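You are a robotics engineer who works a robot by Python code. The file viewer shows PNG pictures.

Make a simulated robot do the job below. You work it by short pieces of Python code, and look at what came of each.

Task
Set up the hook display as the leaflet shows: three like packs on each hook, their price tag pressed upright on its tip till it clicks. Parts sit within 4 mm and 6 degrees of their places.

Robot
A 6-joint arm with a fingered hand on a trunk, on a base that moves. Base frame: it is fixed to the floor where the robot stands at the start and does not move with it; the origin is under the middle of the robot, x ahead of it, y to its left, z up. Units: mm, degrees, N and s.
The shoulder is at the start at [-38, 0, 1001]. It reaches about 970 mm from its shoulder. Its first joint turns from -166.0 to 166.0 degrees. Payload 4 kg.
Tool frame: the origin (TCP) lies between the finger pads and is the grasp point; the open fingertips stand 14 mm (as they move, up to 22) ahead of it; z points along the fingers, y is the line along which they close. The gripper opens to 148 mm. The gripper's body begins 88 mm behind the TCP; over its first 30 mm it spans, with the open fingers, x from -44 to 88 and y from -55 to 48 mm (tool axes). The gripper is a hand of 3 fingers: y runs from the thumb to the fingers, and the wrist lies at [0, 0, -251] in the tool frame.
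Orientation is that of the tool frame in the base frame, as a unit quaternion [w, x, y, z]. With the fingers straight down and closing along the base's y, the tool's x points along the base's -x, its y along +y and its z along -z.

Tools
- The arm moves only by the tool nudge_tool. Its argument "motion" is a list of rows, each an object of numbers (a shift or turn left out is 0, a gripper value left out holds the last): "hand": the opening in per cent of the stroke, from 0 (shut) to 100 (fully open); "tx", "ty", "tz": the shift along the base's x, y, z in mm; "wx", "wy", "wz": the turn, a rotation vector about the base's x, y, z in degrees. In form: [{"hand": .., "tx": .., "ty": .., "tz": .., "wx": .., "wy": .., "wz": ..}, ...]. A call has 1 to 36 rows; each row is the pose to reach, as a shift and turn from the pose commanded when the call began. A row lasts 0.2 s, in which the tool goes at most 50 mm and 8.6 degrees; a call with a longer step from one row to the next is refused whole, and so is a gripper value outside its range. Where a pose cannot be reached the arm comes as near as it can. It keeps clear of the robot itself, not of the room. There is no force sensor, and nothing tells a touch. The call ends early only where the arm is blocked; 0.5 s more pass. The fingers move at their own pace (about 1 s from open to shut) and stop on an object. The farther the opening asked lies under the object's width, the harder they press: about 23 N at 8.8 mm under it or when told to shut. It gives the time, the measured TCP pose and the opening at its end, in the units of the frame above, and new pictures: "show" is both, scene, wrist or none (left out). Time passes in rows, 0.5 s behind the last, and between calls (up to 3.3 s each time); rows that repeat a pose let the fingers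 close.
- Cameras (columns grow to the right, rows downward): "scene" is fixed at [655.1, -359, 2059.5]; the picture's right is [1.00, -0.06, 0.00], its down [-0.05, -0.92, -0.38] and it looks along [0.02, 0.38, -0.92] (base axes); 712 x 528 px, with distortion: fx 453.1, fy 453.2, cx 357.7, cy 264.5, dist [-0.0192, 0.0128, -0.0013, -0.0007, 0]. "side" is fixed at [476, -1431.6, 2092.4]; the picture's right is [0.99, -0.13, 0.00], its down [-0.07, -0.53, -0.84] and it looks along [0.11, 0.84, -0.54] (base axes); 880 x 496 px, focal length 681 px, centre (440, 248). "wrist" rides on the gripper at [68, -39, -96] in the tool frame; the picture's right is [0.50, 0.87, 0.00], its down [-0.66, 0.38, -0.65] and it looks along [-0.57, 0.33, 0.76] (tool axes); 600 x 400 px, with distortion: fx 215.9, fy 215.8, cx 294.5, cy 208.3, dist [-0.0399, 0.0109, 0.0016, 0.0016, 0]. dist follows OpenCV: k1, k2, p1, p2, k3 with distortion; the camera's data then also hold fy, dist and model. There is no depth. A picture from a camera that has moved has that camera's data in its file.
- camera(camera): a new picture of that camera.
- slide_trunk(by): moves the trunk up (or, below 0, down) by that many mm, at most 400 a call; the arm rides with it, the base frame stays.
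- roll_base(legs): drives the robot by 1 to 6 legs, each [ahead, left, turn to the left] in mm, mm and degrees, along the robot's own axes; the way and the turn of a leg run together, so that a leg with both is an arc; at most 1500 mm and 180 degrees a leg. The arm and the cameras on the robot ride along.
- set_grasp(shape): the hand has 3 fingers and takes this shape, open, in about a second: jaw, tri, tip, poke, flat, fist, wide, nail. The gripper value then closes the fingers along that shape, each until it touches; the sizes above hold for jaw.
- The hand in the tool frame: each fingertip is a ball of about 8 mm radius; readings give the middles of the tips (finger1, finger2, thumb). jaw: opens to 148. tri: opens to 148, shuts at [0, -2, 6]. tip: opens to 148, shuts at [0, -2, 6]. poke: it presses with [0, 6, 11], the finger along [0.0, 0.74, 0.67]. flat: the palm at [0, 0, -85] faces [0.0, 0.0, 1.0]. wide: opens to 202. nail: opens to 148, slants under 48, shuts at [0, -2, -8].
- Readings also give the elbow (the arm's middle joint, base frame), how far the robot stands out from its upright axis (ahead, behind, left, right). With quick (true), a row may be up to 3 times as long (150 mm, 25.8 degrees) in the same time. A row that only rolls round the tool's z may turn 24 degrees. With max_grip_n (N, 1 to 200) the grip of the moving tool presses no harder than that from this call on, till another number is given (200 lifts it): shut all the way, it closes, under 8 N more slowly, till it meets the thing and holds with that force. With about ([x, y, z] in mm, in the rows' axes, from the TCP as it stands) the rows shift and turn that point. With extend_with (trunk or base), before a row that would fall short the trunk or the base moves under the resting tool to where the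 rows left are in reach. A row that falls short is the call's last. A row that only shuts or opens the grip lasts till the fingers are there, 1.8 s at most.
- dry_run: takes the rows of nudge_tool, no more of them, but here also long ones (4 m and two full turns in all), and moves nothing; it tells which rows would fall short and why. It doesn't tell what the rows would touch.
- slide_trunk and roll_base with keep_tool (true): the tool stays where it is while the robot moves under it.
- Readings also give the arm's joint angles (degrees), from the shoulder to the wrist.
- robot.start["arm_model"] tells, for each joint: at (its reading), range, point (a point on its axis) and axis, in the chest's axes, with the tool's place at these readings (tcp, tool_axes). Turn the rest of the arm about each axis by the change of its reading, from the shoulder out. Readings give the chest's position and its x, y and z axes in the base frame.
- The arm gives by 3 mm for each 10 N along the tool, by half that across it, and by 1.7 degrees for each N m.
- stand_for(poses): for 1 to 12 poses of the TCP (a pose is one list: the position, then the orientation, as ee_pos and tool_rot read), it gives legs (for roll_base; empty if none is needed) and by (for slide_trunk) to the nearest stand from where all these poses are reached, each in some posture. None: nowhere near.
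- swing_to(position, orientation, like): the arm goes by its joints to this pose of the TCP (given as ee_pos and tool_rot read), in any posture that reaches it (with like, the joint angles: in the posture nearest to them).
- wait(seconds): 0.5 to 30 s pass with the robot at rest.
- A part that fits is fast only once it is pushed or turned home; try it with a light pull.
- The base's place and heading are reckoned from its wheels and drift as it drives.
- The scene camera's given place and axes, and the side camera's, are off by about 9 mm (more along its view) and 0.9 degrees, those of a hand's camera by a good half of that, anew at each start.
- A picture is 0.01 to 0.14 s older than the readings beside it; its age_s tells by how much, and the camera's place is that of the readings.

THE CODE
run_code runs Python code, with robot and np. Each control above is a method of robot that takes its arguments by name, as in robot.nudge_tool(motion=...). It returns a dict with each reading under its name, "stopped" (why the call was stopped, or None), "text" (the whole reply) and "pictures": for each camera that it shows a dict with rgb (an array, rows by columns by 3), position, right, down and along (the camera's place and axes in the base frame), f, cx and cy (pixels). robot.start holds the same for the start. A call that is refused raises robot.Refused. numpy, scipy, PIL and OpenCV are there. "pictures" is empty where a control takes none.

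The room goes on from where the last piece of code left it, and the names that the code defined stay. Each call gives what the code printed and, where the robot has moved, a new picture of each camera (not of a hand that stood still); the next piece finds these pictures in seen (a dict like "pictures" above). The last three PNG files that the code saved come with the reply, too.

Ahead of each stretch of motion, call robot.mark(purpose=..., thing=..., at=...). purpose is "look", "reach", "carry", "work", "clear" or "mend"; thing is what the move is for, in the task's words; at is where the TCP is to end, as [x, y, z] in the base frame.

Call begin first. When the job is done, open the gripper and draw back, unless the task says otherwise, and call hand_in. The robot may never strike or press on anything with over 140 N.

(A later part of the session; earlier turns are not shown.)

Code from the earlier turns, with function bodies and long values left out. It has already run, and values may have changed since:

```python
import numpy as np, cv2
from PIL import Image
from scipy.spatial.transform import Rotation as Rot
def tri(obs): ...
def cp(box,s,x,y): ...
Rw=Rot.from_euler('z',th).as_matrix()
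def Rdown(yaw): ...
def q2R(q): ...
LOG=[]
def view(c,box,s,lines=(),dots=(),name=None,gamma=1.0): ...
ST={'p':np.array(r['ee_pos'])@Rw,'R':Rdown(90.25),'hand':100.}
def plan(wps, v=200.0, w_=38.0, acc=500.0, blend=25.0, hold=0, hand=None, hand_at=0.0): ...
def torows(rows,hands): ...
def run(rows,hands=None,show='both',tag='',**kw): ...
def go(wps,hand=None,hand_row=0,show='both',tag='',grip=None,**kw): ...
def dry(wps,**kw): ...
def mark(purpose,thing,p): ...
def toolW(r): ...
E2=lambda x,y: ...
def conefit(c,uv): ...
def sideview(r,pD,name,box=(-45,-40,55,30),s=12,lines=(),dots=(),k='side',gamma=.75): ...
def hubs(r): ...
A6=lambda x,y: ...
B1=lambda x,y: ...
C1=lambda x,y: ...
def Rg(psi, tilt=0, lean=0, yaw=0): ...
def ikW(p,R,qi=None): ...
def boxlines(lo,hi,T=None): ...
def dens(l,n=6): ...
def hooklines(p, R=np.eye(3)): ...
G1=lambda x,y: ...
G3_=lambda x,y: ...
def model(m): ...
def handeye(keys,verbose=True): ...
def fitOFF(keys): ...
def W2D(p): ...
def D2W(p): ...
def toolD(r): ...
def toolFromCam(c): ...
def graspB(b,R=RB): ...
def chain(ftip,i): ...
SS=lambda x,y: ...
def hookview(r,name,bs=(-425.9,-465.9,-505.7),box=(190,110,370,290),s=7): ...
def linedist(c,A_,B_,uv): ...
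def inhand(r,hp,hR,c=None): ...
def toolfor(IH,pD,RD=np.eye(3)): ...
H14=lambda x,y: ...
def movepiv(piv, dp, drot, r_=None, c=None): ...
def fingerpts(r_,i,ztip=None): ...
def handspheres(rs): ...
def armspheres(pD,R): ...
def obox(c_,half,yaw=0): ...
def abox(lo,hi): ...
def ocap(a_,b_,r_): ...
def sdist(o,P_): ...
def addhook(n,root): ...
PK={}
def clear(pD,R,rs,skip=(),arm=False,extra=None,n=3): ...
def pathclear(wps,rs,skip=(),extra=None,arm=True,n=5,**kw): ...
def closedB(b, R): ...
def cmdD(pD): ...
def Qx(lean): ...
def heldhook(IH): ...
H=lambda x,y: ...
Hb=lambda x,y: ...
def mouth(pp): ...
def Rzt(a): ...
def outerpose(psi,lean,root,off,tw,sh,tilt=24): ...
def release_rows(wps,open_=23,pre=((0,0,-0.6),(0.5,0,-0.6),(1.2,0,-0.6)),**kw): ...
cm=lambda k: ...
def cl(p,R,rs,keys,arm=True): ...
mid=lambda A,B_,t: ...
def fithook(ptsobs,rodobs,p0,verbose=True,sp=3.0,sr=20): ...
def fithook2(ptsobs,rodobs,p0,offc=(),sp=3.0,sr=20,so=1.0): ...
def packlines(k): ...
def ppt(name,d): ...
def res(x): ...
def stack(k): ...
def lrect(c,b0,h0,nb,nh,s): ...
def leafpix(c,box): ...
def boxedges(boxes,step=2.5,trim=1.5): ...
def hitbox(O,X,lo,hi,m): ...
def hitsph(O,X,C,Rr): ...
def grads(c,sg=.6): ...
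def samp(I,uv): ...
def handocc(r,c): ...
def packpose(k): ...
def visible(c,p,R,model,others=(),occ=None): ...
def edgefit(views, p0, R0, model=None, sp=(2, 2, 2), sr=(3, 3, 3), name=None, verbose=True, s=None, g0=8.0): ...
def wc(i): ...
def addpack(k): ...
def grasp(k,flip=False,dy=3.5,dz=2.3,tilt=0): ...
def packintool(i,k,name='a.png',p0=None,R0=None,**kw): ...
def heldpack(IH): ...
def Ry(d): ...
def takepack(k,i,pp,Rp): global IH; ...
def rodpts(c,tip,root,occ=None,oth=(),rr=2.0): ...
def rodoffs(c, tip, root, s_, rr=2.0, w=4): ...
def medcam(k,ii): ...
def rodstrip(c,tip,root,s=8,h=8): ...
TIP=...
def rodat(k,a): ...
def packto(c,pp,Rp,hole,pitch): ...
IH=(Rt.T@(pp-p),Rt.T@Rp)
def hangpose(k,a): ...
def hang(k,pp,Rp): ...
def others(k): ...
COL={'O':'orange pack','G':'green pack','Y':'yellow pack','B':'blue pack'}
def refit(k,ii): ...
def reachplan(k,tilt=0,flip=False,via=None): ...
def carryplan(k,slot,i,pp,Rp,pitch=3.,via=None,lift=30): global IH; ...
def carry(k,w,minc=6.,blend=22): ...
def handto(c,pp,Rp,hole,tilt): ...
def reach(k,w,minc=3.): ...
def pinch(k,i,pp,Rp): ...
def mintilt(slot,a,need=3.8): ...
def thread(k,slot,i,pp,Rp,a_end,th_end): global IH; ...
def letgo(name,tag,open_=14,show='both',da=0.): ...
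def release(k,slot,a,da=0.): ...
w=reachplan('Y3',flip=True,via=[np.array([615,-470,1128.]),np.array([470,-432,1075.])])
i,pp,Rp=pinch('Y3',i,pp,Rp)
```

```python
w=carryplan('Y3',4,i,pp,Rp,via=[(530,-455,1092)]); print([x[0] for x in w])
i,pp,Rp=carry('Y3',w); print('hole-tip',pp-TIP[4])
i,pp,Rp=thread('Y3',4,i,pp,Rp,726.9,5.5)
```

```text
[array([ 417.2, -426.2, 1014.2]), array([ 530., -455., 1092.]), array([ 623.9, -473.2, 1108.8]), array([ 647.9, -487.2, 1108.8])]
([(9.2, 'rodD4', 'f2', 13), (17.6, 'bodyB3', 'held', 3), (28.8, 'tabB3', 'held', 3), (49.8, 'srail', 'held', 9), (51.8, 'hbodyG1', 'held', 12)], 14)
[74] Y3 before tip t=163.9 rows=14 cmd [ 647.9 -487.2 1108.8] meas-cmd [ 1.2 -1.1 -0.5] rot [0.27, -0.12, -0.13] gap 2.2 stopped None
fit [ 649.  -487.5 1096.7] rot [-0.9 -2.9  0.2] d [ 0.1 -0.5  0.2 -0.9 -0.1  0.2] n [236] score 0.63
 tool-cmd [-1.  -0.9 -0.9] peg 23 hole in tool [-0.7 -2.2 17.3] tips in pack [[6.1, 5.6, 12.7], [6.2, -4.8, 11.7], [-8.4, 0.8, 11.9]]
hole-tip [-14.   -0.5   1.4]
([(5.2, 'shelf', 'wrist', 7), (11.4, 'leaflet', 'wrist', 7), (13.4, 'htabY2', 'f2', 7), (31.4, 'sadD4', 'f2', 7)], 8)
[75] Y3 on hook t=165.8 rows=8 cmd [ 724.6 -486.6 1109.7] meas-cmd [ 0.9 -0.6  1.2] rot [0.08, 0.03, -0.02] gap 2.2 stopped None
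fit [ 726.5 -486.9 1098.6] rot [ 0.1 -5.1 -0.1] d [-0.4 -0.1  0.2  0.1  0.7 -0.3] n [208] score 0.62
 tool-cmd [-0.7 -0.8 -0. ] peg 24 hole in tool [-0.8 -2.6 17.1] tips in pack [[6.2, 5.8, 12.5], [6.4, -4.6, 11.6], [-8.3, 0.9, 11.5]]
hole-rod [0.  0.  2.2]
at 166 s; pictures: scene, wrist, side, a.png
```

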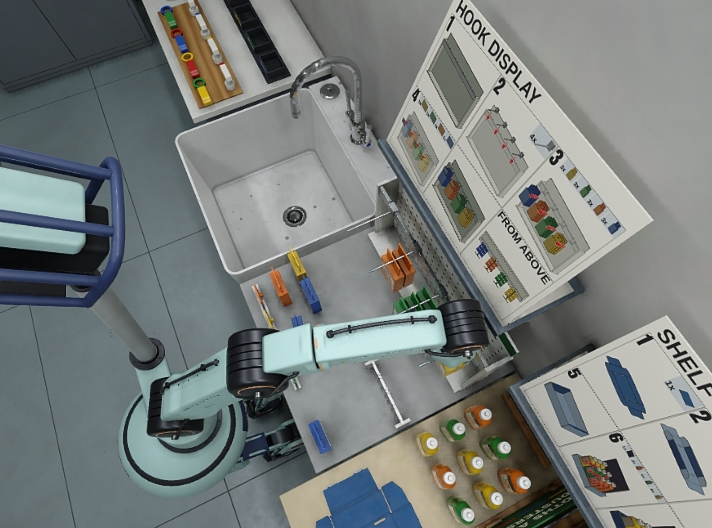

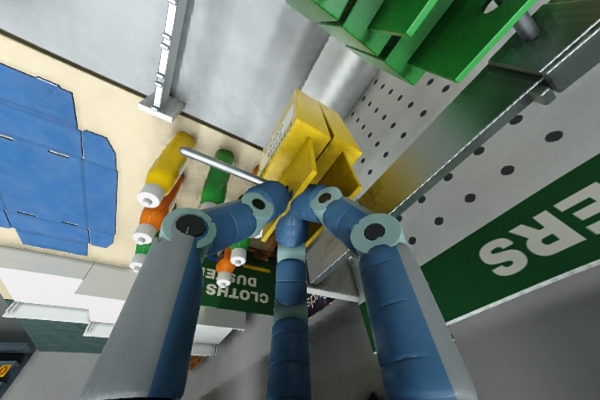

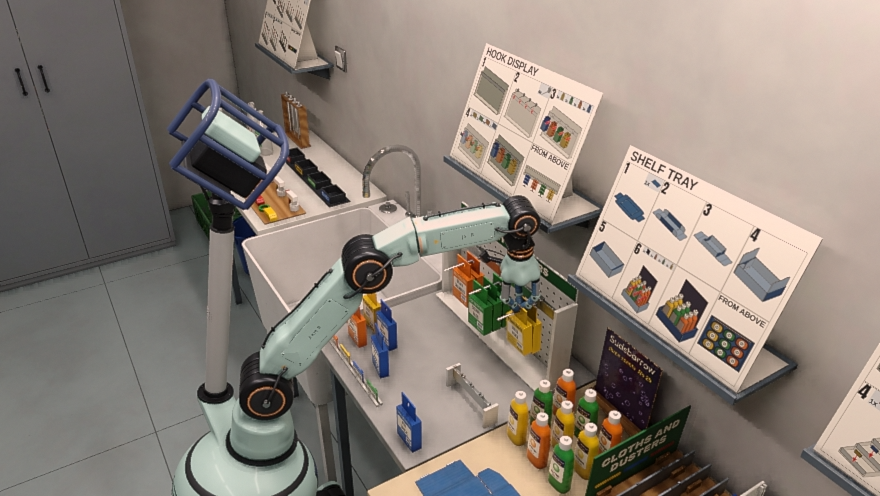

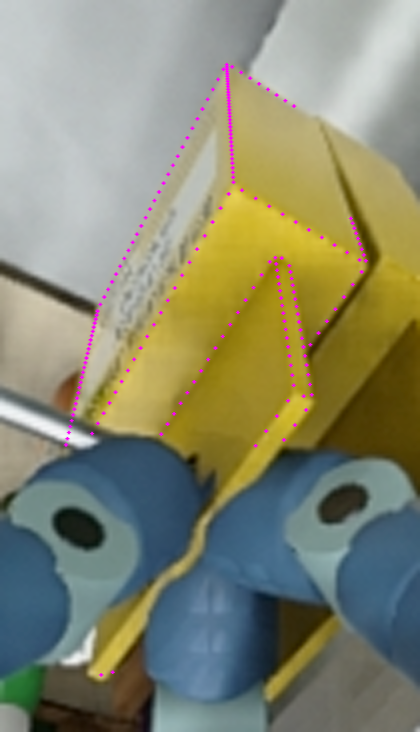

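```python
i=release('Y3',4,726)
refit('B3',[54,64,65,49])
w=reachplan('B3'); print([x[0] for x in w])
print(dry(w,blend=25,w_=41))
i,pp,Rp=reach('B3',w)
i,pp,Rp=pinch('B3',i,pp,Rp)
```

```text
[76] Y3 released t=167.9 rows=4 cmd [ 722.2 -487.  1133.6] meas-cmd [ 1.1 -0.6  0.4] rot [0.15, -0.06, -0.17] gap 20.6 stopped None
fit [ 726.2 -486.8 1092.8] rot [-0.2 -1.  -0.5] d [ 0.2  0.1  0.2 -0.2 -1.  -0.5] n [272] score 0.66
 tool-cmd [-1.2 -0.7 -0. ] peg 29 hole in tool [-0.9 -3.  46.8] tips in pack [[9.4, 16.7, 42.1], [8.6, -14.9, 41.1], [-18.9, -0.3, 40.0]]
fit [ 404.1 -513.2  973.1] rot [0.  0.  0.9] d [-0.5 -1.8  0.  -0.8] n [315, 320, 203, 311] score 0.78
[array([ 615. , -496.3, 1129.6]), array([ 404.6, -514.6, 1027.1]), array([ 404.6, -514.6,  985.1])]
would fall short: row 10, 11, 12 (row 10: the arm would meet the robot's body; short by 5.0 mm and 0.0 degrees; another posture of the arm reaches the last pose; with extend_with the robot looks for a place from which the rows are in reach)
fingertips at the last pose, as now bent (base frame): [[578.0, -295.0, 980.0], [590.0, -324.0, 980.0], [559.0, -321.0, 980.0]]
([(5.0, 'tabB3', 'f2', 12), (12.1, 'shelf', 'roll', 0), (17.4, 'htabY3', 'f2', 0), (19.5, 'leaflet', 'roll', 0), (25.0, 'rodD4', 'th', 1)], 13)
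[77] at B3 t=170.3 rows=13 cmd [ 404.6 -514.6  985.1] meas-cmd [14.1 -0.1 47.2] rot [-0.09, -0.48, -0.15] gap 26.6 stopped None
fit [ 405.1 -512.5  973.1] rot [ 0.2 -0.1  1.2] d [ 1.   0.7  0.   0.2 -0.1  0.3] n [316] score 0.69
 tool-cmd [13.3  0.4 45.8] peg 13 hole in tool [ -0.3 -16.7  63.8] tips in pack [[27.4, 18.2, 57.6], [27.1, -17.3, 59.0], [-4.7, 0.1, 57.7]]
Traceback (most recent call last):
  File "code125", line 6, in <module>
    i,pp,Rp=pinch('B3',i,pp,Rp)
            ~~~~~^^^^^^^^^^^^^^
  File "code112", line 13, in pinch
    assert abs(e).max()<3.5,e
           ^^^^^^^^^^^^^^^^
AssertionError: [ -0.3 -13.7  46.5]
at 170 s; pictures: scene, wrist, side, b.png
```

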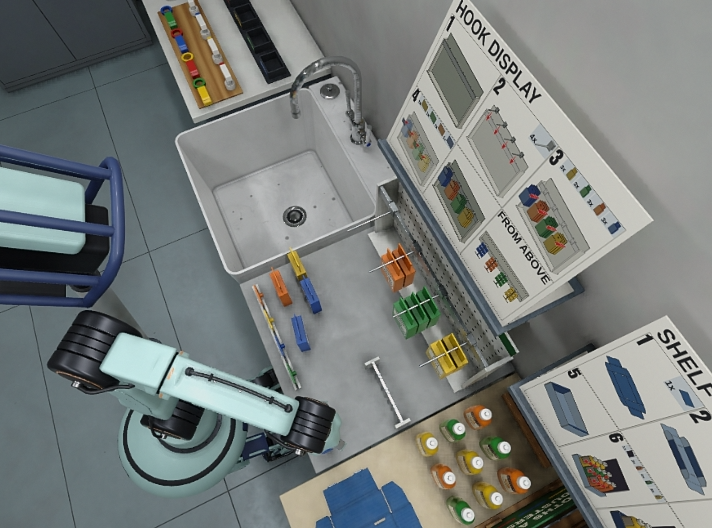

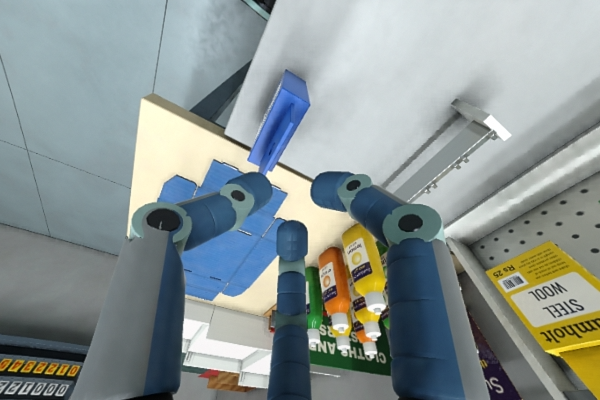

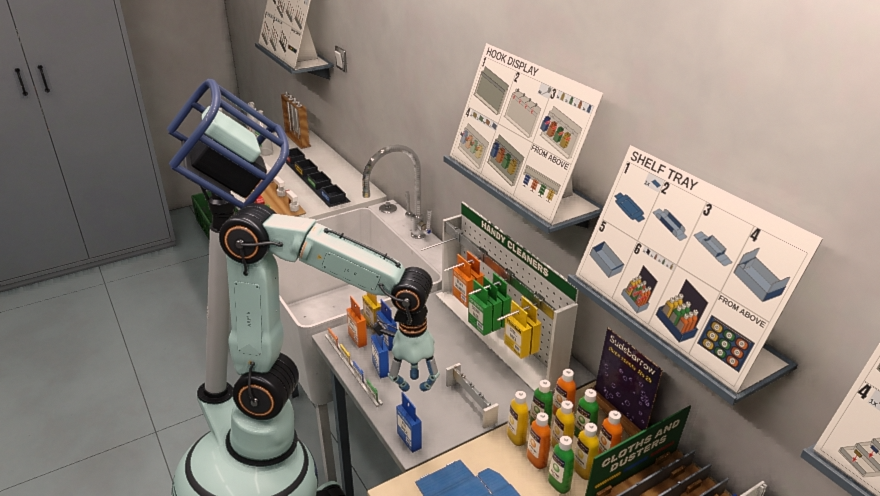

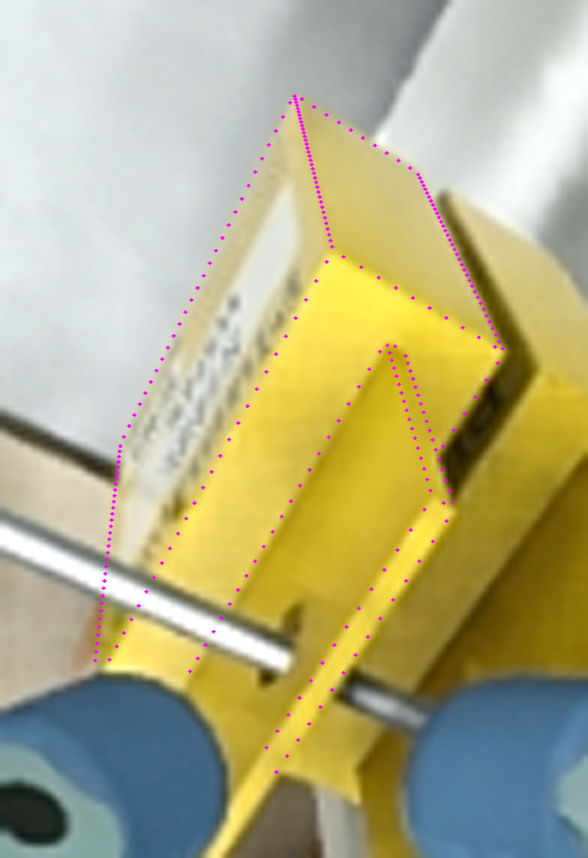

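```python
r=LOG[77]; print(r['text'])
d=robot.dry_run(motion=[{'tx':0.}]); print(d['text']); print({k:v for k,v in d.items() if k not in('text','pictures')})
Rm=q2R(r['tool_rot']); print(np.array(r['ee_pos'])+np.array(r['fingertips'])@Rm.T)
rows=plan(w,blend=25,w_=41) 
```

```text
clock: 170.3
ee_pos: [588.1, -307.1, 1032.3]
tool_rot: [0.003, 0.544, 0.839, 0.003]
finger_gap: 26.6
shape: jaw
fingertips: [[18.0, 10.8, 6.2], [-17.5, 11.0, 5.0], [-0.5, -21.1, 6.1]]
joint angles: [41.5, -14.6, 0.0, 117.6, 8.3, 68.2, -44.5]
elbow: [268.4, -196.0, 1372.1]
out of reach, approached as far as the arm can: row 10 (row 10: the arm would meet the robot's body; short by 7.0 mm and 0.0 degrees)
joints allow a turn about the tool's z of: [210.0, -120.0]
trunk travel left (down, up): [-150.0, 167.0]
robot x, y, heading: [288.7, -230.1, 23.3]
stands out: [294.0, 316.0, 349.0, 260.0]
chest position: [229.3, -255.5, 1007.8]
chest axes: [[0.8989, 0.3917, -0.1962], [-0.3994, 0.9168, 0.0001], [0.1799, 0.0783, 0.9806]]
every row is in reach
fingertips at the last pose, as now bent (base frame): [[591.0, -286.0, 1026.0], [605.0, -319.0, 1026.0], [569.0, -316.0, 1026.0]]
{'stopped': None, 'every row is in reach': '', 'fingertips at the last pose, as now bent (base frame)': [[591.0, -286.0, 1026.0], [605.0, -319.0, 1026.0], [569.0, -316.0, 1026.0]]}
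[[ 590.7 -286.2 1026.2]
 [ 605.3 -318.6 1027.4]
 [ 569.1 -316.2 1026. ]]
at 170 s; pictures: scene, wrist, side
```

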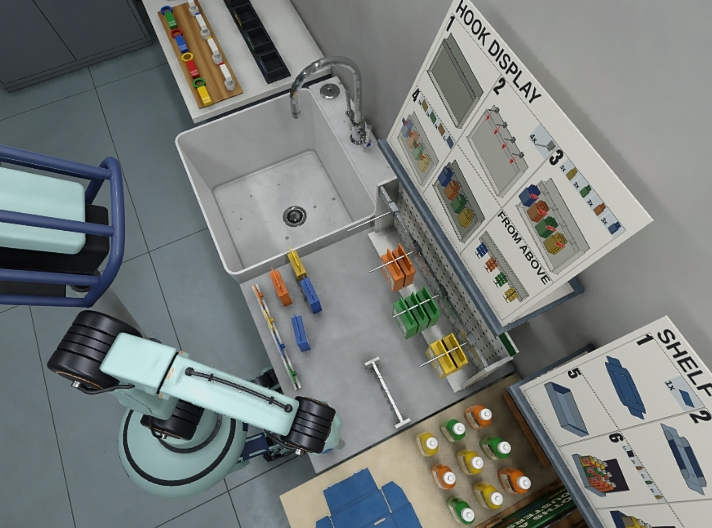

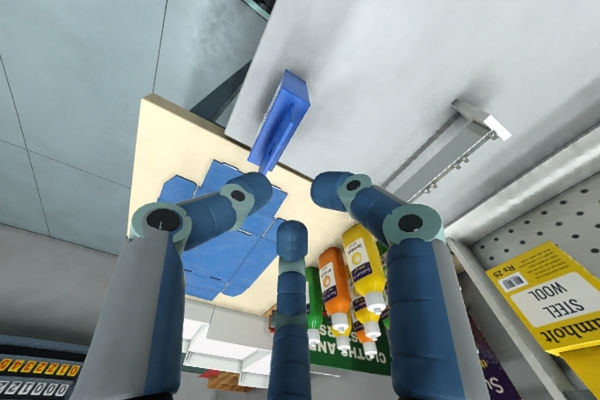

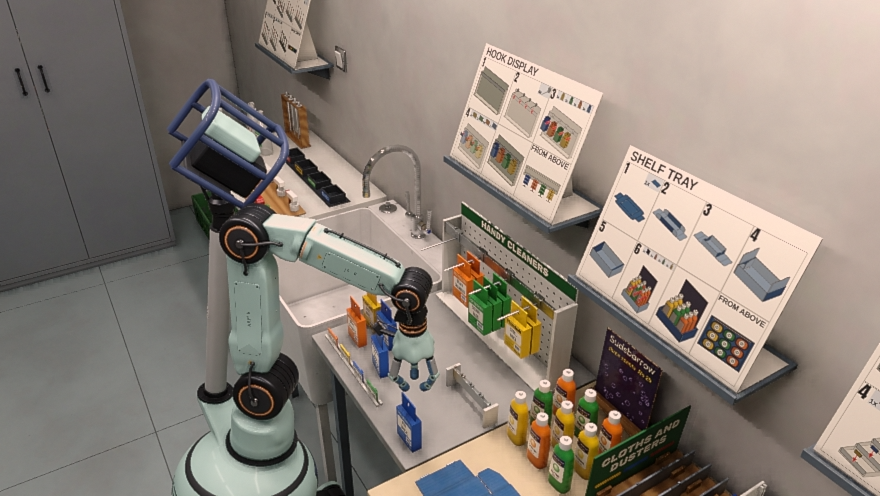

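```python
def sync(r):
    Rm=q2R(r['tool_rot']); ft=np.array(r['fingertips']); acc=[]
    for t in (0,.25,.5,.75):
        d=robot.dry_run(motion=[dict(tx=t,ty=t,tz=t)]); acc.append(np.array(d['fingertips at the last pose, as now bent (base frame)'])-t)
    pb=(np.mean(acc,0)-ft@Rm.T).mean(0); print('cmd-meas',pb-np.array(r['ee_pos']))
    ST['p']=pb@Rw; ST['R']=toolW(r)[1]; r['cmd']=(ST['p'].copy(),ST['R'].copy())
sync(LOG[77]); print(ST)
A_=[view(LOG[73]['pictures']['wrist'],(90,0,260,130),7,gamma=.8)]
Image.fromarray(A_[0]).save('a.png')
Image.fromarray(np.hstack([view(LOG[58]['pictures']['wrist'],(110,0,190,170),6,gamma=.8),view(LOG[68]['pictures']['wrist'],(180,0,260,170),6,gamma=.8)])).save('b.png')
Image.fromarray(np.hstack([view(LOG[48]['pictures']['wrist'],(0,0,110,170),6,gamma=.8),view(LOG[63]['pictures']['wrist'],(0,100,80,270),6,gamma=.8)])).save('c.png')
```

```text
cmd-meas [-0.2 -0.1 -0.9]
{'p': array([ 418.5, -514.6, 1031.4]), 'R': array([[-0.,  1.,  0.],
       [ 1.,  0., -0.],
       [-0.,  0., -1.]]), 'hand': 18}
at 170 s; pictures: scene, wrist, side, a.png, b.png, c.png
```

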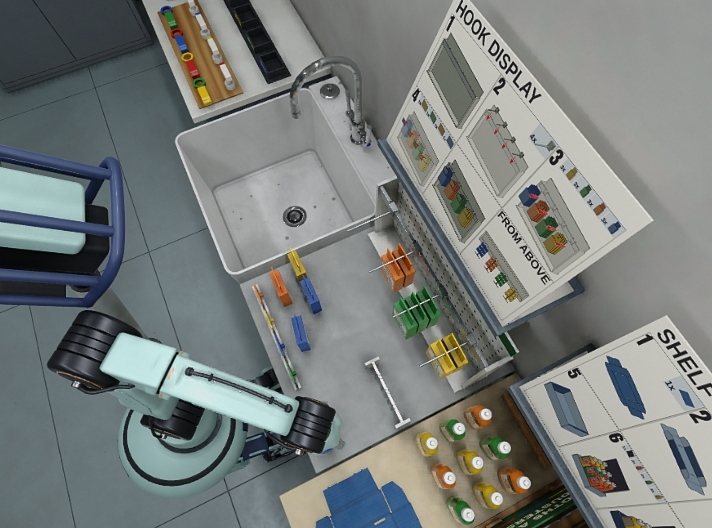

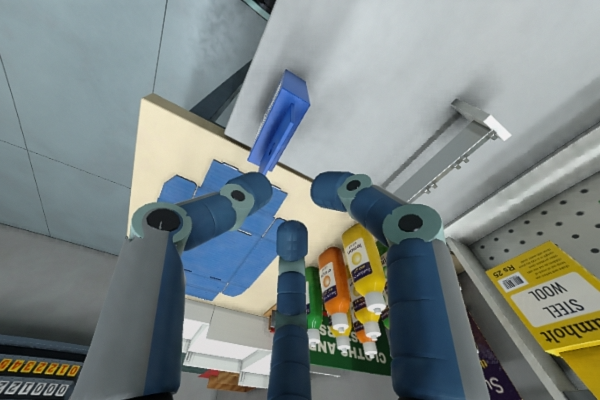

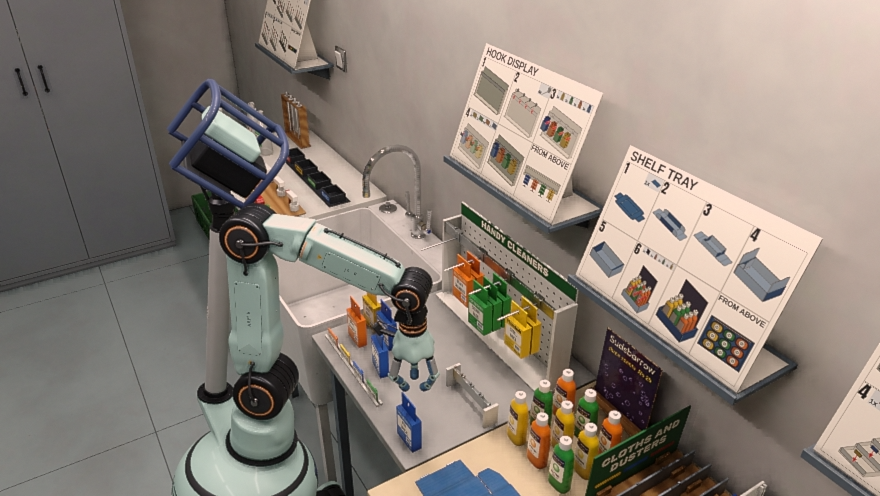

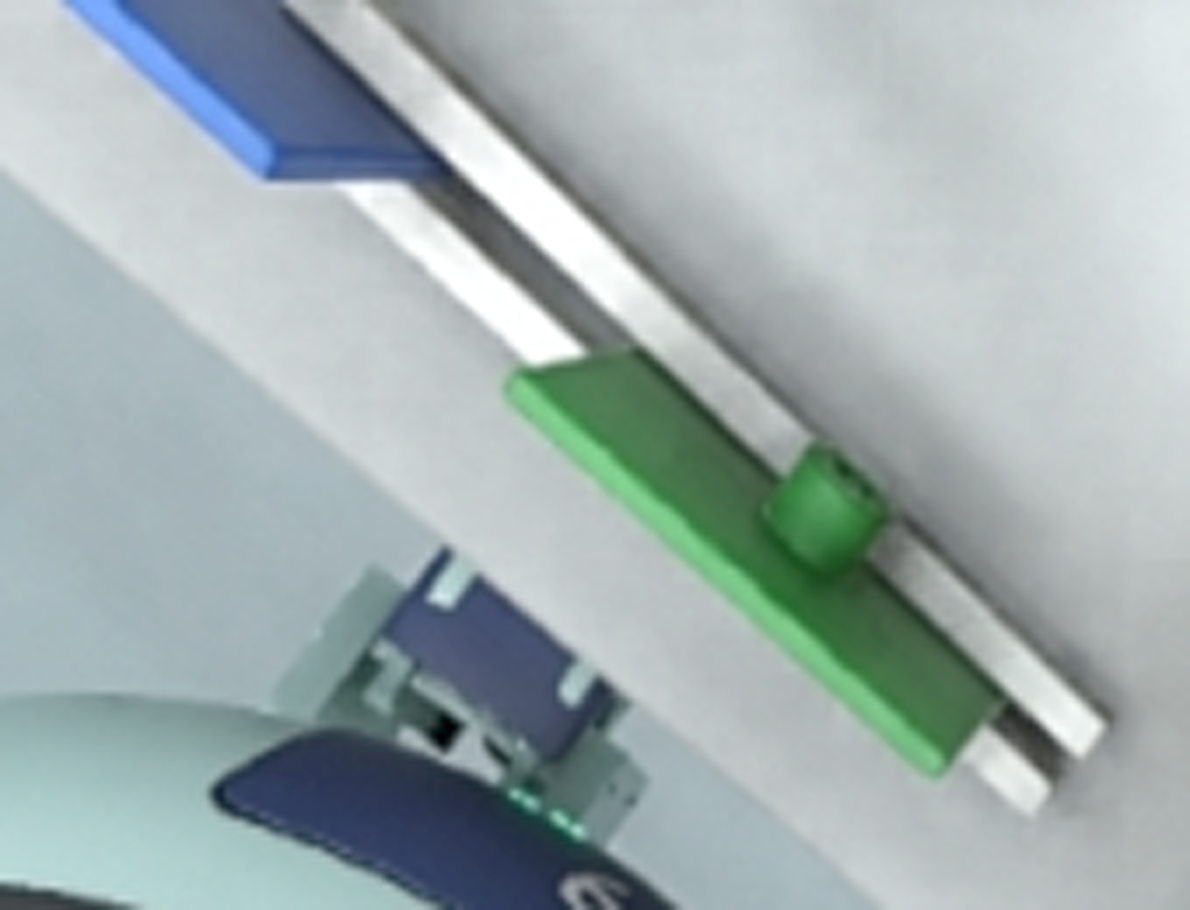

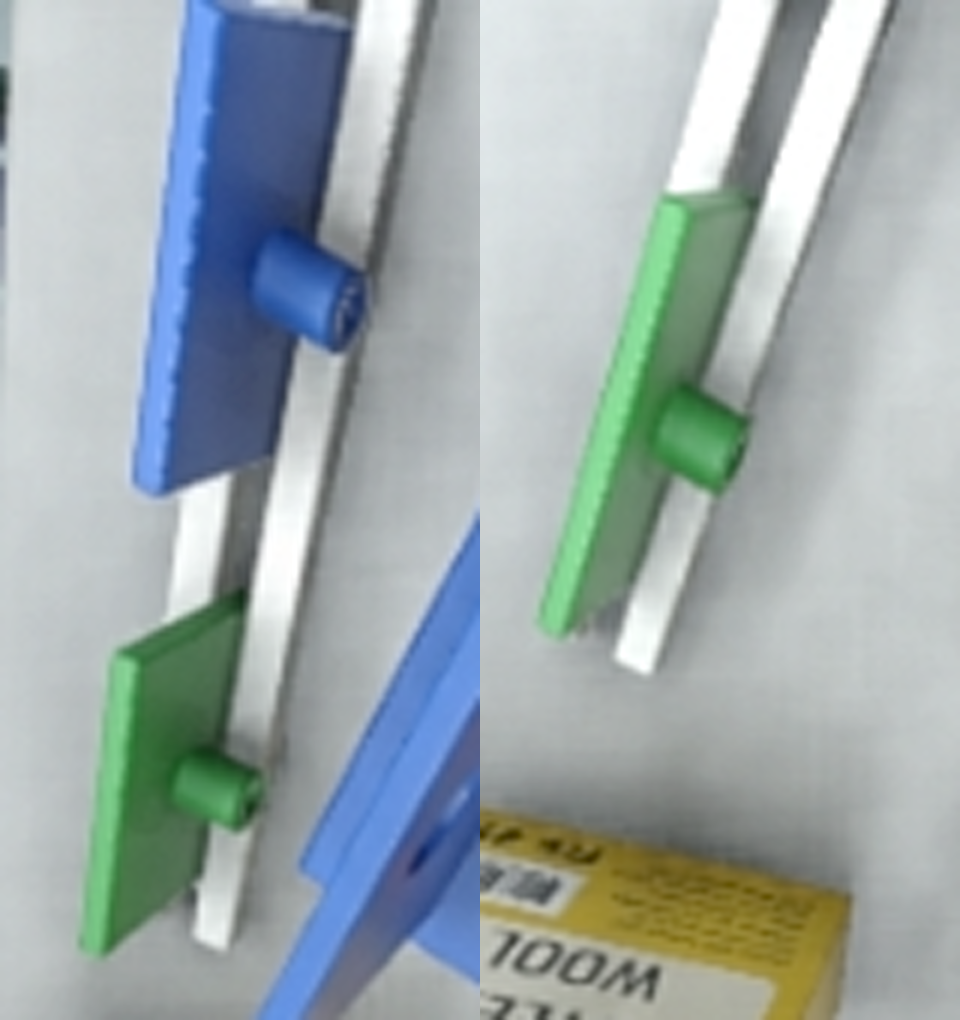

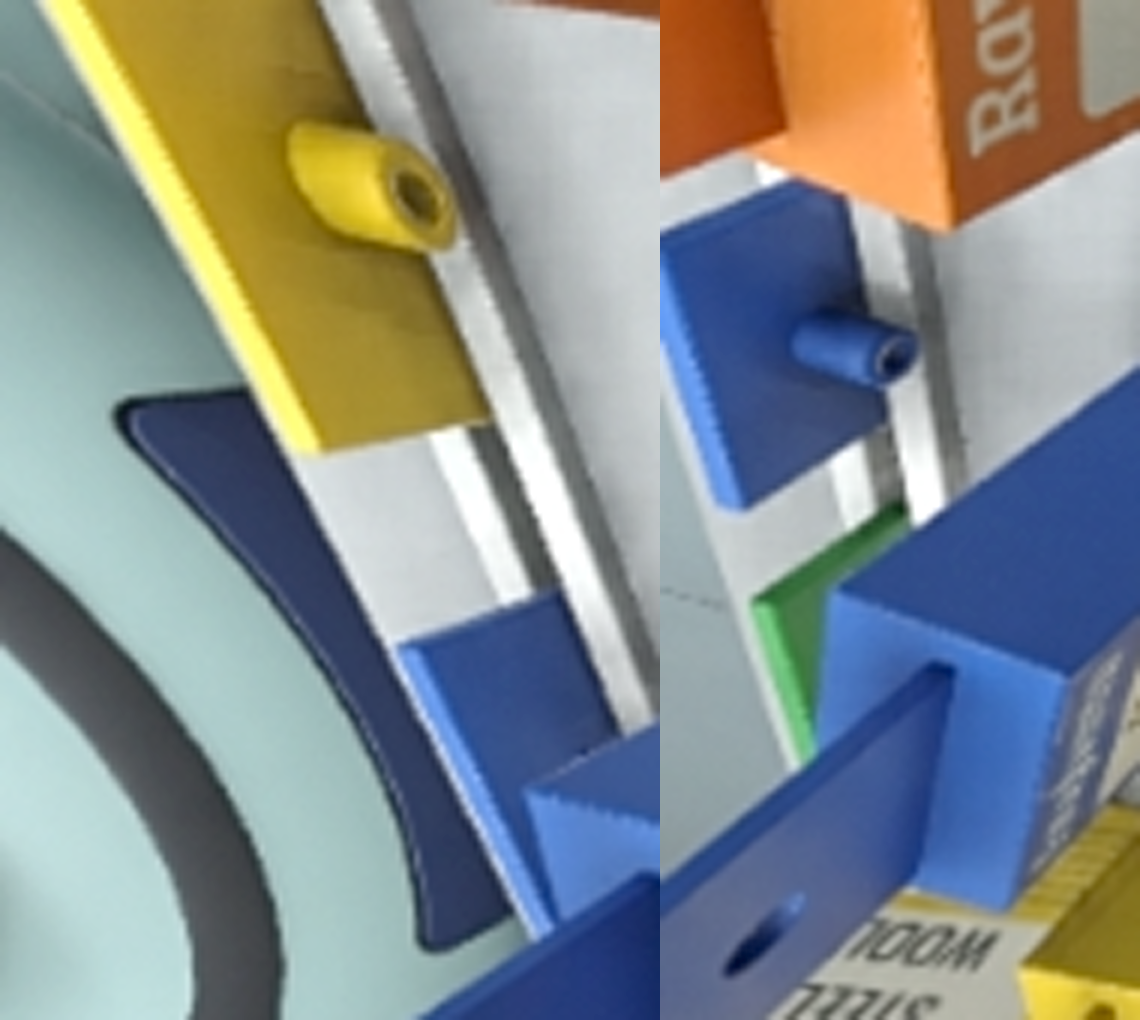

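```python
c73,c58,c68,c48,c63=wc(73),wc(58),wc(68),wc(48),wc(63)
a73=lambda x,y:(c73,cp((90,0),7,x,y)); a58=lambda x,y:(c58,cp((110,0),6,x,y)); a68=lambda x,y:(c68,cp((180,0),6,x-480,y)); a48=lambda x,y:(c48,cp((0,0),6,x,y)); a63=lambda x,y:(c63,cp((0,100),6,x-660,y))
for n,o_ in {'g topL':[a73(512,376),a58(122,655),a68(677,200),a63(760,597)],'g topR':[a73(942,770),a58(93,950),a68(553,633)],'g boss end':[a73(853,480),a58(251,803),a68(732,458)],
 'g boss base':[a73(800,540),a58(185,775),a68(668,418)],
 'holder back end':[a73(1098,742),a58(210,945),a68(635,668)],
 'b topR':[a73(275,168),a58(148,492),a63(733,508)],'b boss end':[a58(347,312),a63(897,356)],'b topL':[a58(207,3),a48(410,648)]}.items():
    print(n,*tri(o_))
```

```text
g topL [ 396.4 -308.9  890.8] [array([-0.3,  1.5]), array([ 0.9, -0.4]), array([ 0.8, -0. ]), array([-0.1,  0.4])]
g topR [ 396.8 -364.2  891. ] [array([-0. ,  0.5]), array([0.1, 0.3]), array([ 0.4, -0.5])]
g boss end [ 408.1 -336.8  871.2] [array([-0.3,  0.9]), array([-0.1, -0.1]), array([1. , 0.3])]
g boss base [ 398.8 -336.   873.4] [array([-0.3,  0.8]), array([0.2, 0.1]), array([0.7, 0. ])]
holder back end [ 402.9 -376.5  862.7] [array([-0.4,  0.6]), array([0.3, 0. ]), array([0.4, 0.1])]
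b topR [ 396.9 -284.5  891.2] [array([0. , 0.3]), array([ 0.3, -0.2]), array([-0.1,  0.2])]
b boss end [ 407.4 -257.5  869.7] [array([0.3, 0.3]), array([-0.3, -0.1])]
b topL [ 395.3 -229.8  889.1] [array([-0.1, -0.7]), array([0.3, 0.4])]
at 170 s; pictures: none, as the robot has not moved
```

```python
def dryto(wps):
    rows=[(np.array(w[0],float),w[1] if w[1] is not None else ST['R']) for w in wps]
    t=robot.dry_run(motion=torows(rows,[None]*len(rows)))['text']; return t.split('\nfingertips')[0]
pp,Rp=packintool(77,'B3',name=None,sp=(1.5,1.5,.5),sr=(.4,.4,1.5)); PK['B3']=[np.array([pp[0],pp[1],989.]),np.degrees(np.arctan2(Rp[1,0],Rp[0,0]))]; addpack('B3')
pg,_=grasp('B3',dy=3.2,dz=-1.4)
for tilt,lean in ((0,0),(-3,0),(-5,0),(-7,0),(-10,0),(0,8),(0,15),(0,-8),(0,-15),(-4,8),(-4,-8)):
    print(tilt,lean,dryto([(cmdD(pg),Rg(0,tilt,lean,1))])[:110])
TAG={'G':np.array([396.6,-336.6,873.]),'B':np.array([396.2,-257.2,873.]),'Y':np.array([396,-178.,873.]),'O':np.array([395.6,-99.,873.])}
for k,t_ in TAG.items():
    for tilt in (0,-10):
        print(k,tilt,dryto([(np.array([520,-400,1050.]),Rdown(0)),(np.array([500,t_[1],1000.]),Rdown(0)),(cmdD(t_+[2,0,8]),Rg(0,tilt))])[:200])
```

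```text
fit [ 405.1 -512.5  973.1] rot [ 0.2 -0.1  1.2] d [ 1.   0.7  0.   0.2 -0.1  0.3] n [316] score 0.69
 tool-cmd [-0.5  0.5 -0.5] peg 13 hole in tool [ -0.3 -16.7  63.8] tips in pack [[27.4, 18.2, 57.6], [27.1, -17.3, 59.0], [-4.7, 0.1, 57.7]]
0 0 every row is in reach
-3 0 every row is in reach
-5 0 every row is in reach
-7 0 every row is in reach
-10 0 every row is in reach
0 8 every row is in reach
0 15 every row is in reach
0 -8 every row is in reach
0 -15 every row is in reach
-4 8 every row is in reach
-4 -8 every row is in reach
G 0 every row is in reach
G -10 every row is in reach
B 0 every row is in reach
B -10 every row is in reach
Y 0 every row is in reach
Y -10 every row is in reach
O 0 every row is in reach
O -10 every row is in reach
at 170 s; pictures: scene, wrist, side
```

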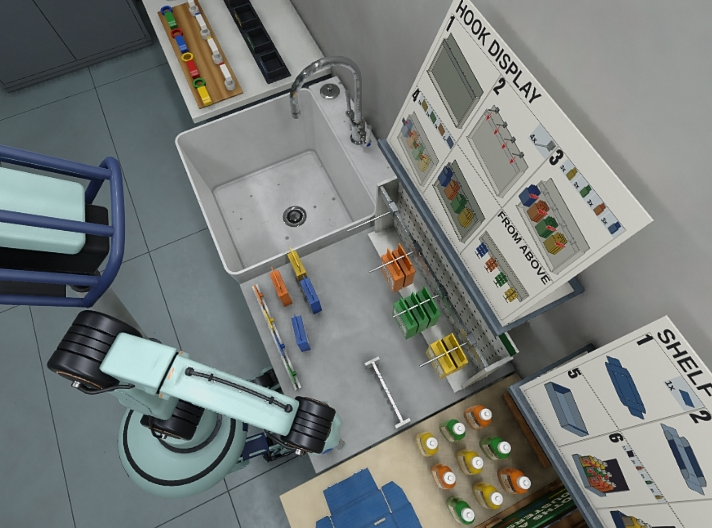

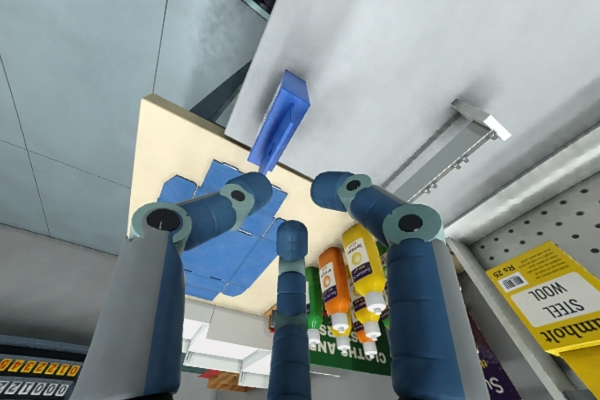

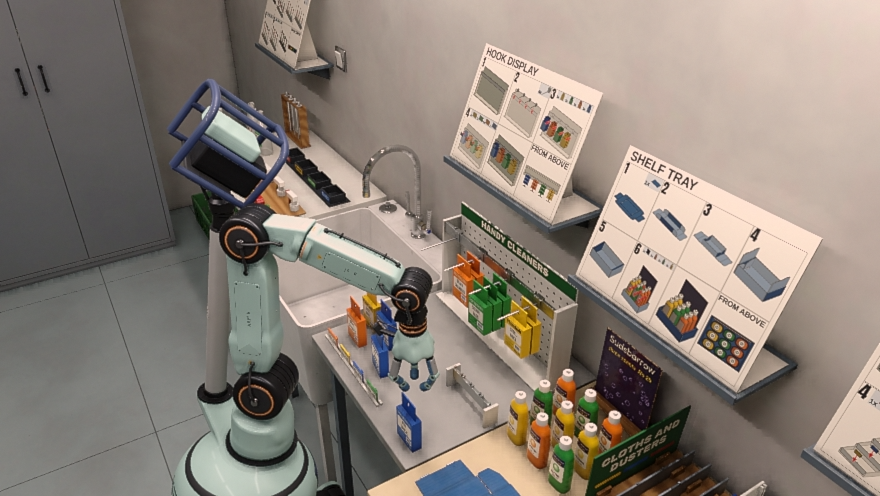

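```python
def inreach(w,**kw):
    t=dry(w,**kw); ok=t.startswith('every row'); 
    if not ok: print(t)
    return ok
def reach(k,w,minc=3.,blend=25,hand=18):
    pc=pathclear(w,[21.5]*3,n=5,blend=blend,w_=41); print(pc); assert pc[0][0][0]>minc; assert inreach(w,blend=blend,w_=41)
    mark('reach',COL[k[0]],w[-1][0])
    r=go(w,hand=hand,hand_row=3,blend=blend,w_=41,tag='at '+k); i=len(LOG)-1
    pp,Rp=packintool(i,k,name=None,sp=(1.5,1.5,.5),sr=(.4,.4,1.5)); return i,pp,Rp
def carry(k,w,minc=6.,blend=22):
    pc=pathclear(w,[8,8,10],skip=('table',),extra=heldpack(IH),n=5,blend=blend,acc=400,w_=41); print(pc); assert pc[0][0][0]>minc; assert inreach(w,blend=blend,acc=400,w_=41)
    mark('carry',COL[k[0]],w[-1][0])
    r=go(w,tag=k+' before tip',blend=blend,acc=400,w_=41); i=len(LOG)-1; p,Rt=toolFromCam(wc(i))
    pp,Rp=packintool(i,k,p0=p+Rt@IH[0],R0=Rt@IH[1],sp=(1.2,1.,.8),sr=(2,3,2)); return i,pp,Rp
pg,Rgp=grasp('B3',dy=3.2,dz=-1.4); pg=cmdD(pg+[.5,0,.5])
w=[(pg+[2,0,19],Rgp,90),(pg,Rgp,70)]
i,pp,Rp=reach('B3',w,blend=6,hand=None)
i,pp,Rp=pinch('B3',i,pp,Rp)
```

```text
([(4.7, 'tabB3', 'f1', 3), (31.8, 'bodyB3', 'f1', 3), (122.7, 'table', 'f1', 3), (162.3, 'endR', 'f2', 3), (171.3, 'bottle0', 'f2', 3)], 4)
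[78] at B3 t=171.5 rows=4 cmd [ 405.4 -514.6  984.8] meas-cmd [ 1.4 -1.1  0.5] rot [0.03, 0.16, -0.02] gap 26.6 stopped None
fit [ 406.2 -513.   973.3] rot [-0.1  0.1  2.1] d [ 1.1 -0.5  0.2 -0.1  0.1  0.9] n [271] score 0.64
 tool-cmd [ 1.1  0.3 -0.6] peg 13 hole in tool [-0.9 -3.6 17.1] tips in pack [[14.8, 18.6, 10.9], [14.4, -16.9, 11.9], [-17.4, 0.6, 11.0]]
[79] grip B3 t=172.8 rows=1 cmd [ 405.4 -514.6  984.8] meas-cmd [ 1.4 -1.   0.7] rot [0.03, 0.16, -0.02] gap 4.3 stopped None
fit [ 406.2 -512.8  973.4] rot [-0.2  0.9  1.2] d [ 0.   0.1  0.1 -0.1  0.8 -0.9] n [241] score 0.63
 tool-cmd [ 0.9  0.4 -0.4] peg 13 hole in tool [-0.8 -3.4 17.1] tips in pack [[7.4, 7.7, 9.7], [9.0, -8.4, 11.1], [-8.4, 0.7, 10.9]]
at 173 s; pictures: scene, wrist, side, a.png
```

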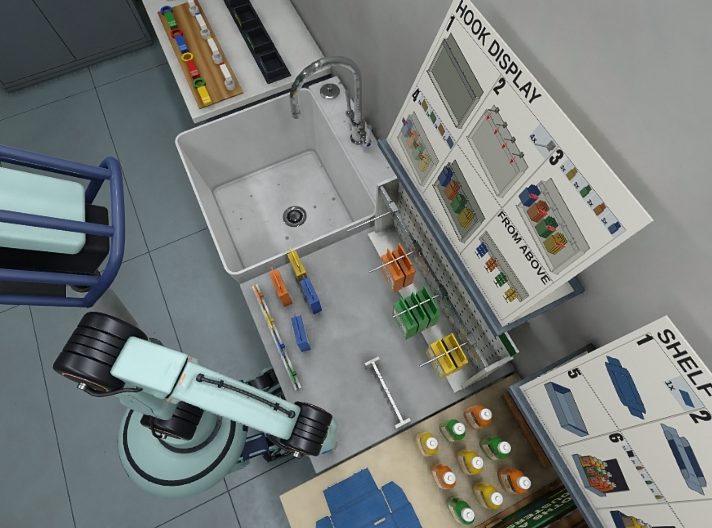

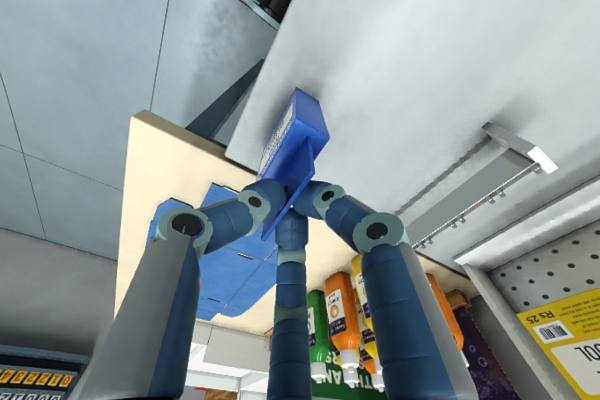

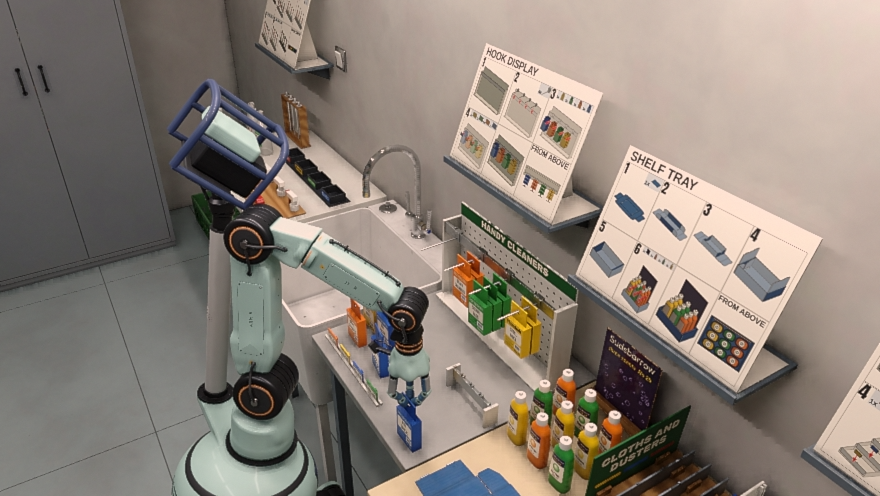

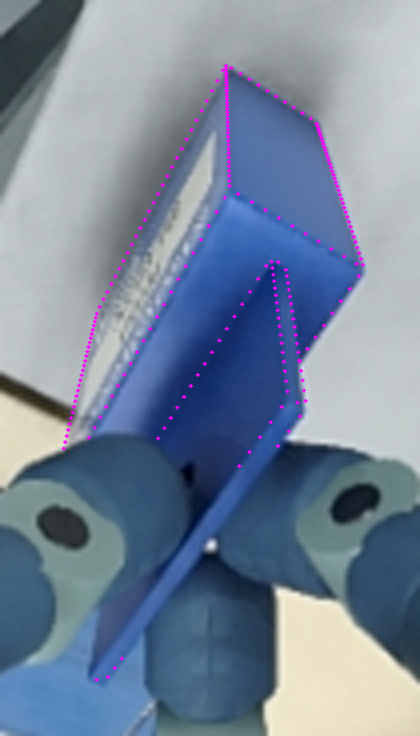

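```python
w=carryplan('B3',1,i,pp,Rp,via=[(480,-440,1050),(585,-280,1106)],lift=20); w[0]=(w[0][0]+[6,0,0],None,150); print([x[0] for x in w])
i,pp,Rp=carry('B3',w); print('hole-tip',pp-TIP[1])
i,pp,Rp=thread('B3',1,i,pp,Rp,757.3,13.3)
```

```text
[array([ 411.4, -514.6, 1004.8]), array([ 480., -440., 1050.]), array([ 585., -280., 1106.]), array([ 622.7, -141.2, 1108.8]), array([ 646.7, -127.2, 1108.8])]
([(8.6, 'rodD1', 'f2', 15), (40.7, 'rodD2', 'f2', 11), (43.7, 'endL', 'held', 7), (54.2, 'srail', 'held', 7), (59.2, 'bodyB1', 'held', 10)], 16)
[80] B3 before tip t=176.4 rows=16 cmd [ 646.7 -127.2 1108.8] meas-cmd [1.9 1.  1.6] rot [-0.03, 0.52, 0.27] gap 3.6 stopped None
fit [ 650.2 -126.2 1097.8] rot [ 0.5 -4.3  0.4] d [ 0.3  0.1  0.4  0.6 -1.9  0.2] n [240] score 0.67
 tool-cmd [ 0.   0.3 -0.3] peg 37 hole in tool [-0.6 -2.  16.8] tips in pack [[6.3, 6.6, 11.2], [6.5, -4.7, 13.1], [-7.6, 1.7, 12.4]]
hole-tip [-12.8   1.3   2.1]
([(7.7, 'shelf', 'roll', 7), (7.8, 'sadD1', 'f2', 7), (11.2, 'rail', 'f2', 7), (15.8, 'leaflet', 'wrist', 7)], 8)
[81] B3 on hook t=178.3 rows=8 cmd [ 750.8 -128.1 1109.5] meas-cmd [-1.  -0.8  0.2] rot [-0.01, 0.49, 0.09] gap 3.6 stopped None
fit [ 755.8 -128.1 1098.8] rot [  0.5 -13.8   0.9] d [-0.4 -0.4  0.5 -0.1  1.5  0.4] n [239] score 0.63
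 tool-cmd [-1.3  0.1 -0.5] peg 35 hole in tool [-1.  -2.2 16.2] tips in pack [[6.4, 6.9, 10.8], [6.6, -4.3, 11.2], [-6.8, 1.6, 11.0]]
hole-rod [ 0.  -0.6  1.7]
at 178 s; pictures: scene, wrist, side, a.png
```

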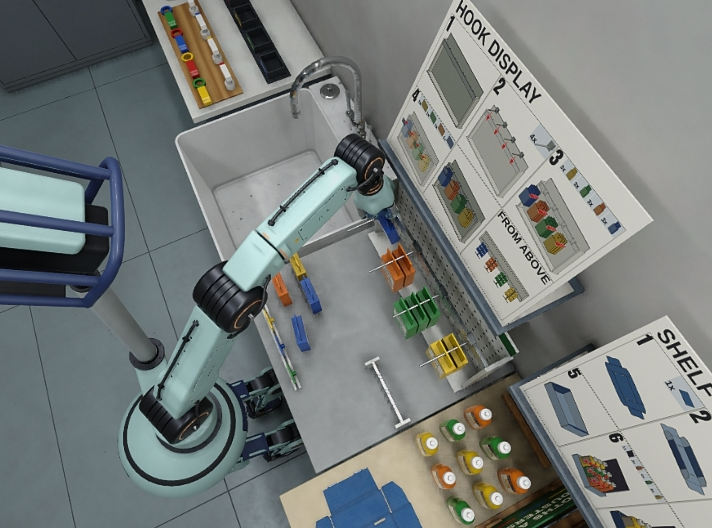

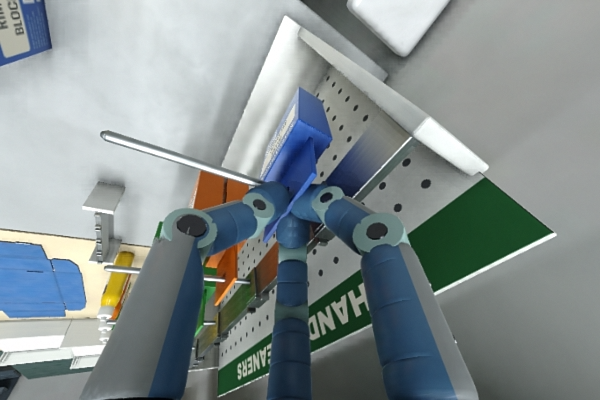

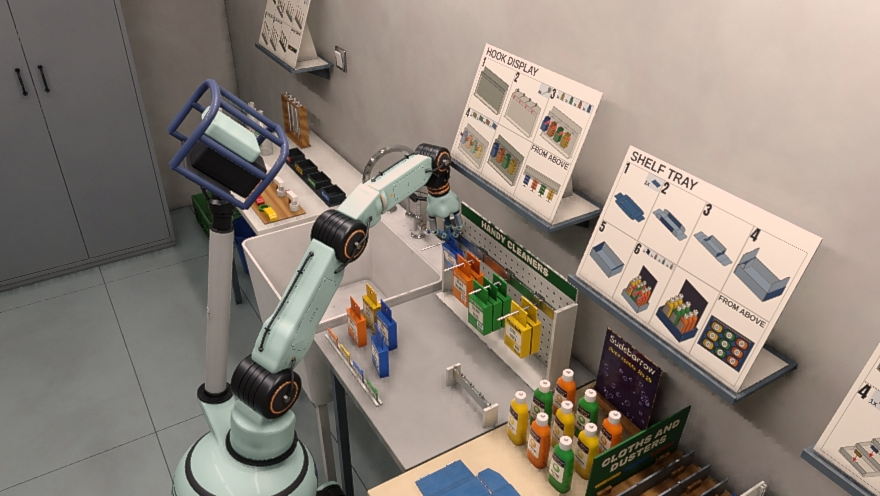

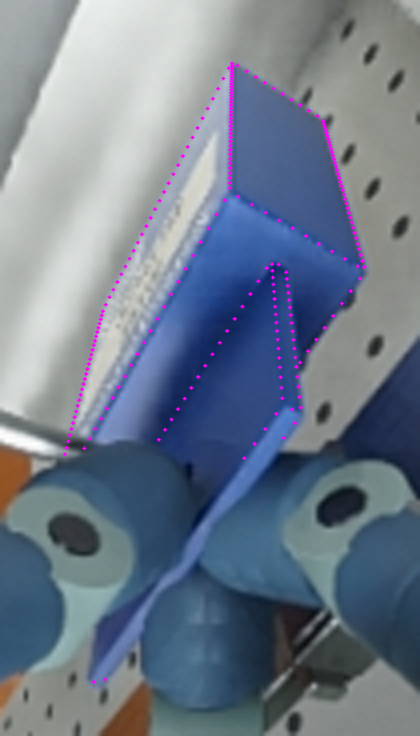

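```python
i=release('B3',1,756,da=0.8)
refit('B1',[63,48,80,25])
w=reachplan('B1'); print([x[0] for x in w])
i,pp,Rp=reach('B1',w)
i,pp,Rp=pinch('B1',i,pp,Rp)
```

```text
[82] B3 released t=180.1 rows=4 cmd [ 745.9 -128.1 1132.8] meas-cmd [-0.9 -0.6  0.1] rot [-0.06, 0.32, 0.18] gap 20.8 stopped None
fit [ 756.4 -127.6 1093.6] rot [ 0.3 -0.9 -1. ] d [ 0.4 -0.1  0.3  0.3 -0.9 -1. ] n [275] score 0.67
 tool-cmd [-0.2  0.3 -1. ] peg 42 hole in tool [-0.7 -4.5 44.5] tips in pack [[5.0, 16.3, 40.1], [5.1, -15.7, 41.0], [-22.6, 0.6, 35.3]]
fit [ 526.2 -171.3  973.7] rot [ 0.   0.  -0.1] d [-0.2 -0.1  0.6 -0.7] n [245, 174, 302, 235] score 0.77
[array([ 615. , -154.4, 1128.8]), array([ 525.5, -172.3, 1027.1]), array([ 525.5, -172.3,  985.1])]
([(4.9, 'tabB1', 'f2', 10), (13.8, 'shelf', 'roll', 0), (17.7, 'htabB3', 'f2', 0), (20.1, 'sadD1', 'f1', 0), (20.9, 'rodD1', 'th', 0)], 11)
[83] at B1 t=182.8 rows=11 cmd [ 525.5 -172.3  985.1] meas-cmd [-0.2  0.4  0.1] rot [0.03, 0.16, 0.08] gap 25.6 stopped None
fit [ 525.8 -171.4  973.2] rot [-0.1  0.3 -0. ] d [-0.4 -0.2  0.1 -0.1  0.3  0.1] n [270] score 0.69
 tool-cmd [-0.2  0.1 -1.7] peg 35 hole in tool [-1.  -4.  16.3] tips in pack [[13.6, 18.7, 10.7], [14.9, -17.1, 10.9], [-17.1, 0.8, 10.3]]
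[84] grip B1 t=184.3 rows=2 cmd [ 525.5 -173.3  986.1] meas-cmd [ 0.1 -0.4  0.8] rot [0.03, 0.16, 0.08] gap 1.2 stopped None
fit [ 526.9 -171.5  973.2] rot [ 0.1  1.6 -0.2] d [ 1.1 -0.1  0.   0.2  1.2 -0.2] n [235] score 0.66
 tool-cmd [ 0.  -0.2 -1.5] peg 38 hole in tool [ 0.1 -3.2 17.6] tips in pack [[8.3, 6.4, 11.9], [8.5, -6.9, 10.7], [-7.2, 0.3, 11.8]]
at 184 s; pictures: scene, wrist, side, b.png, a.png
```

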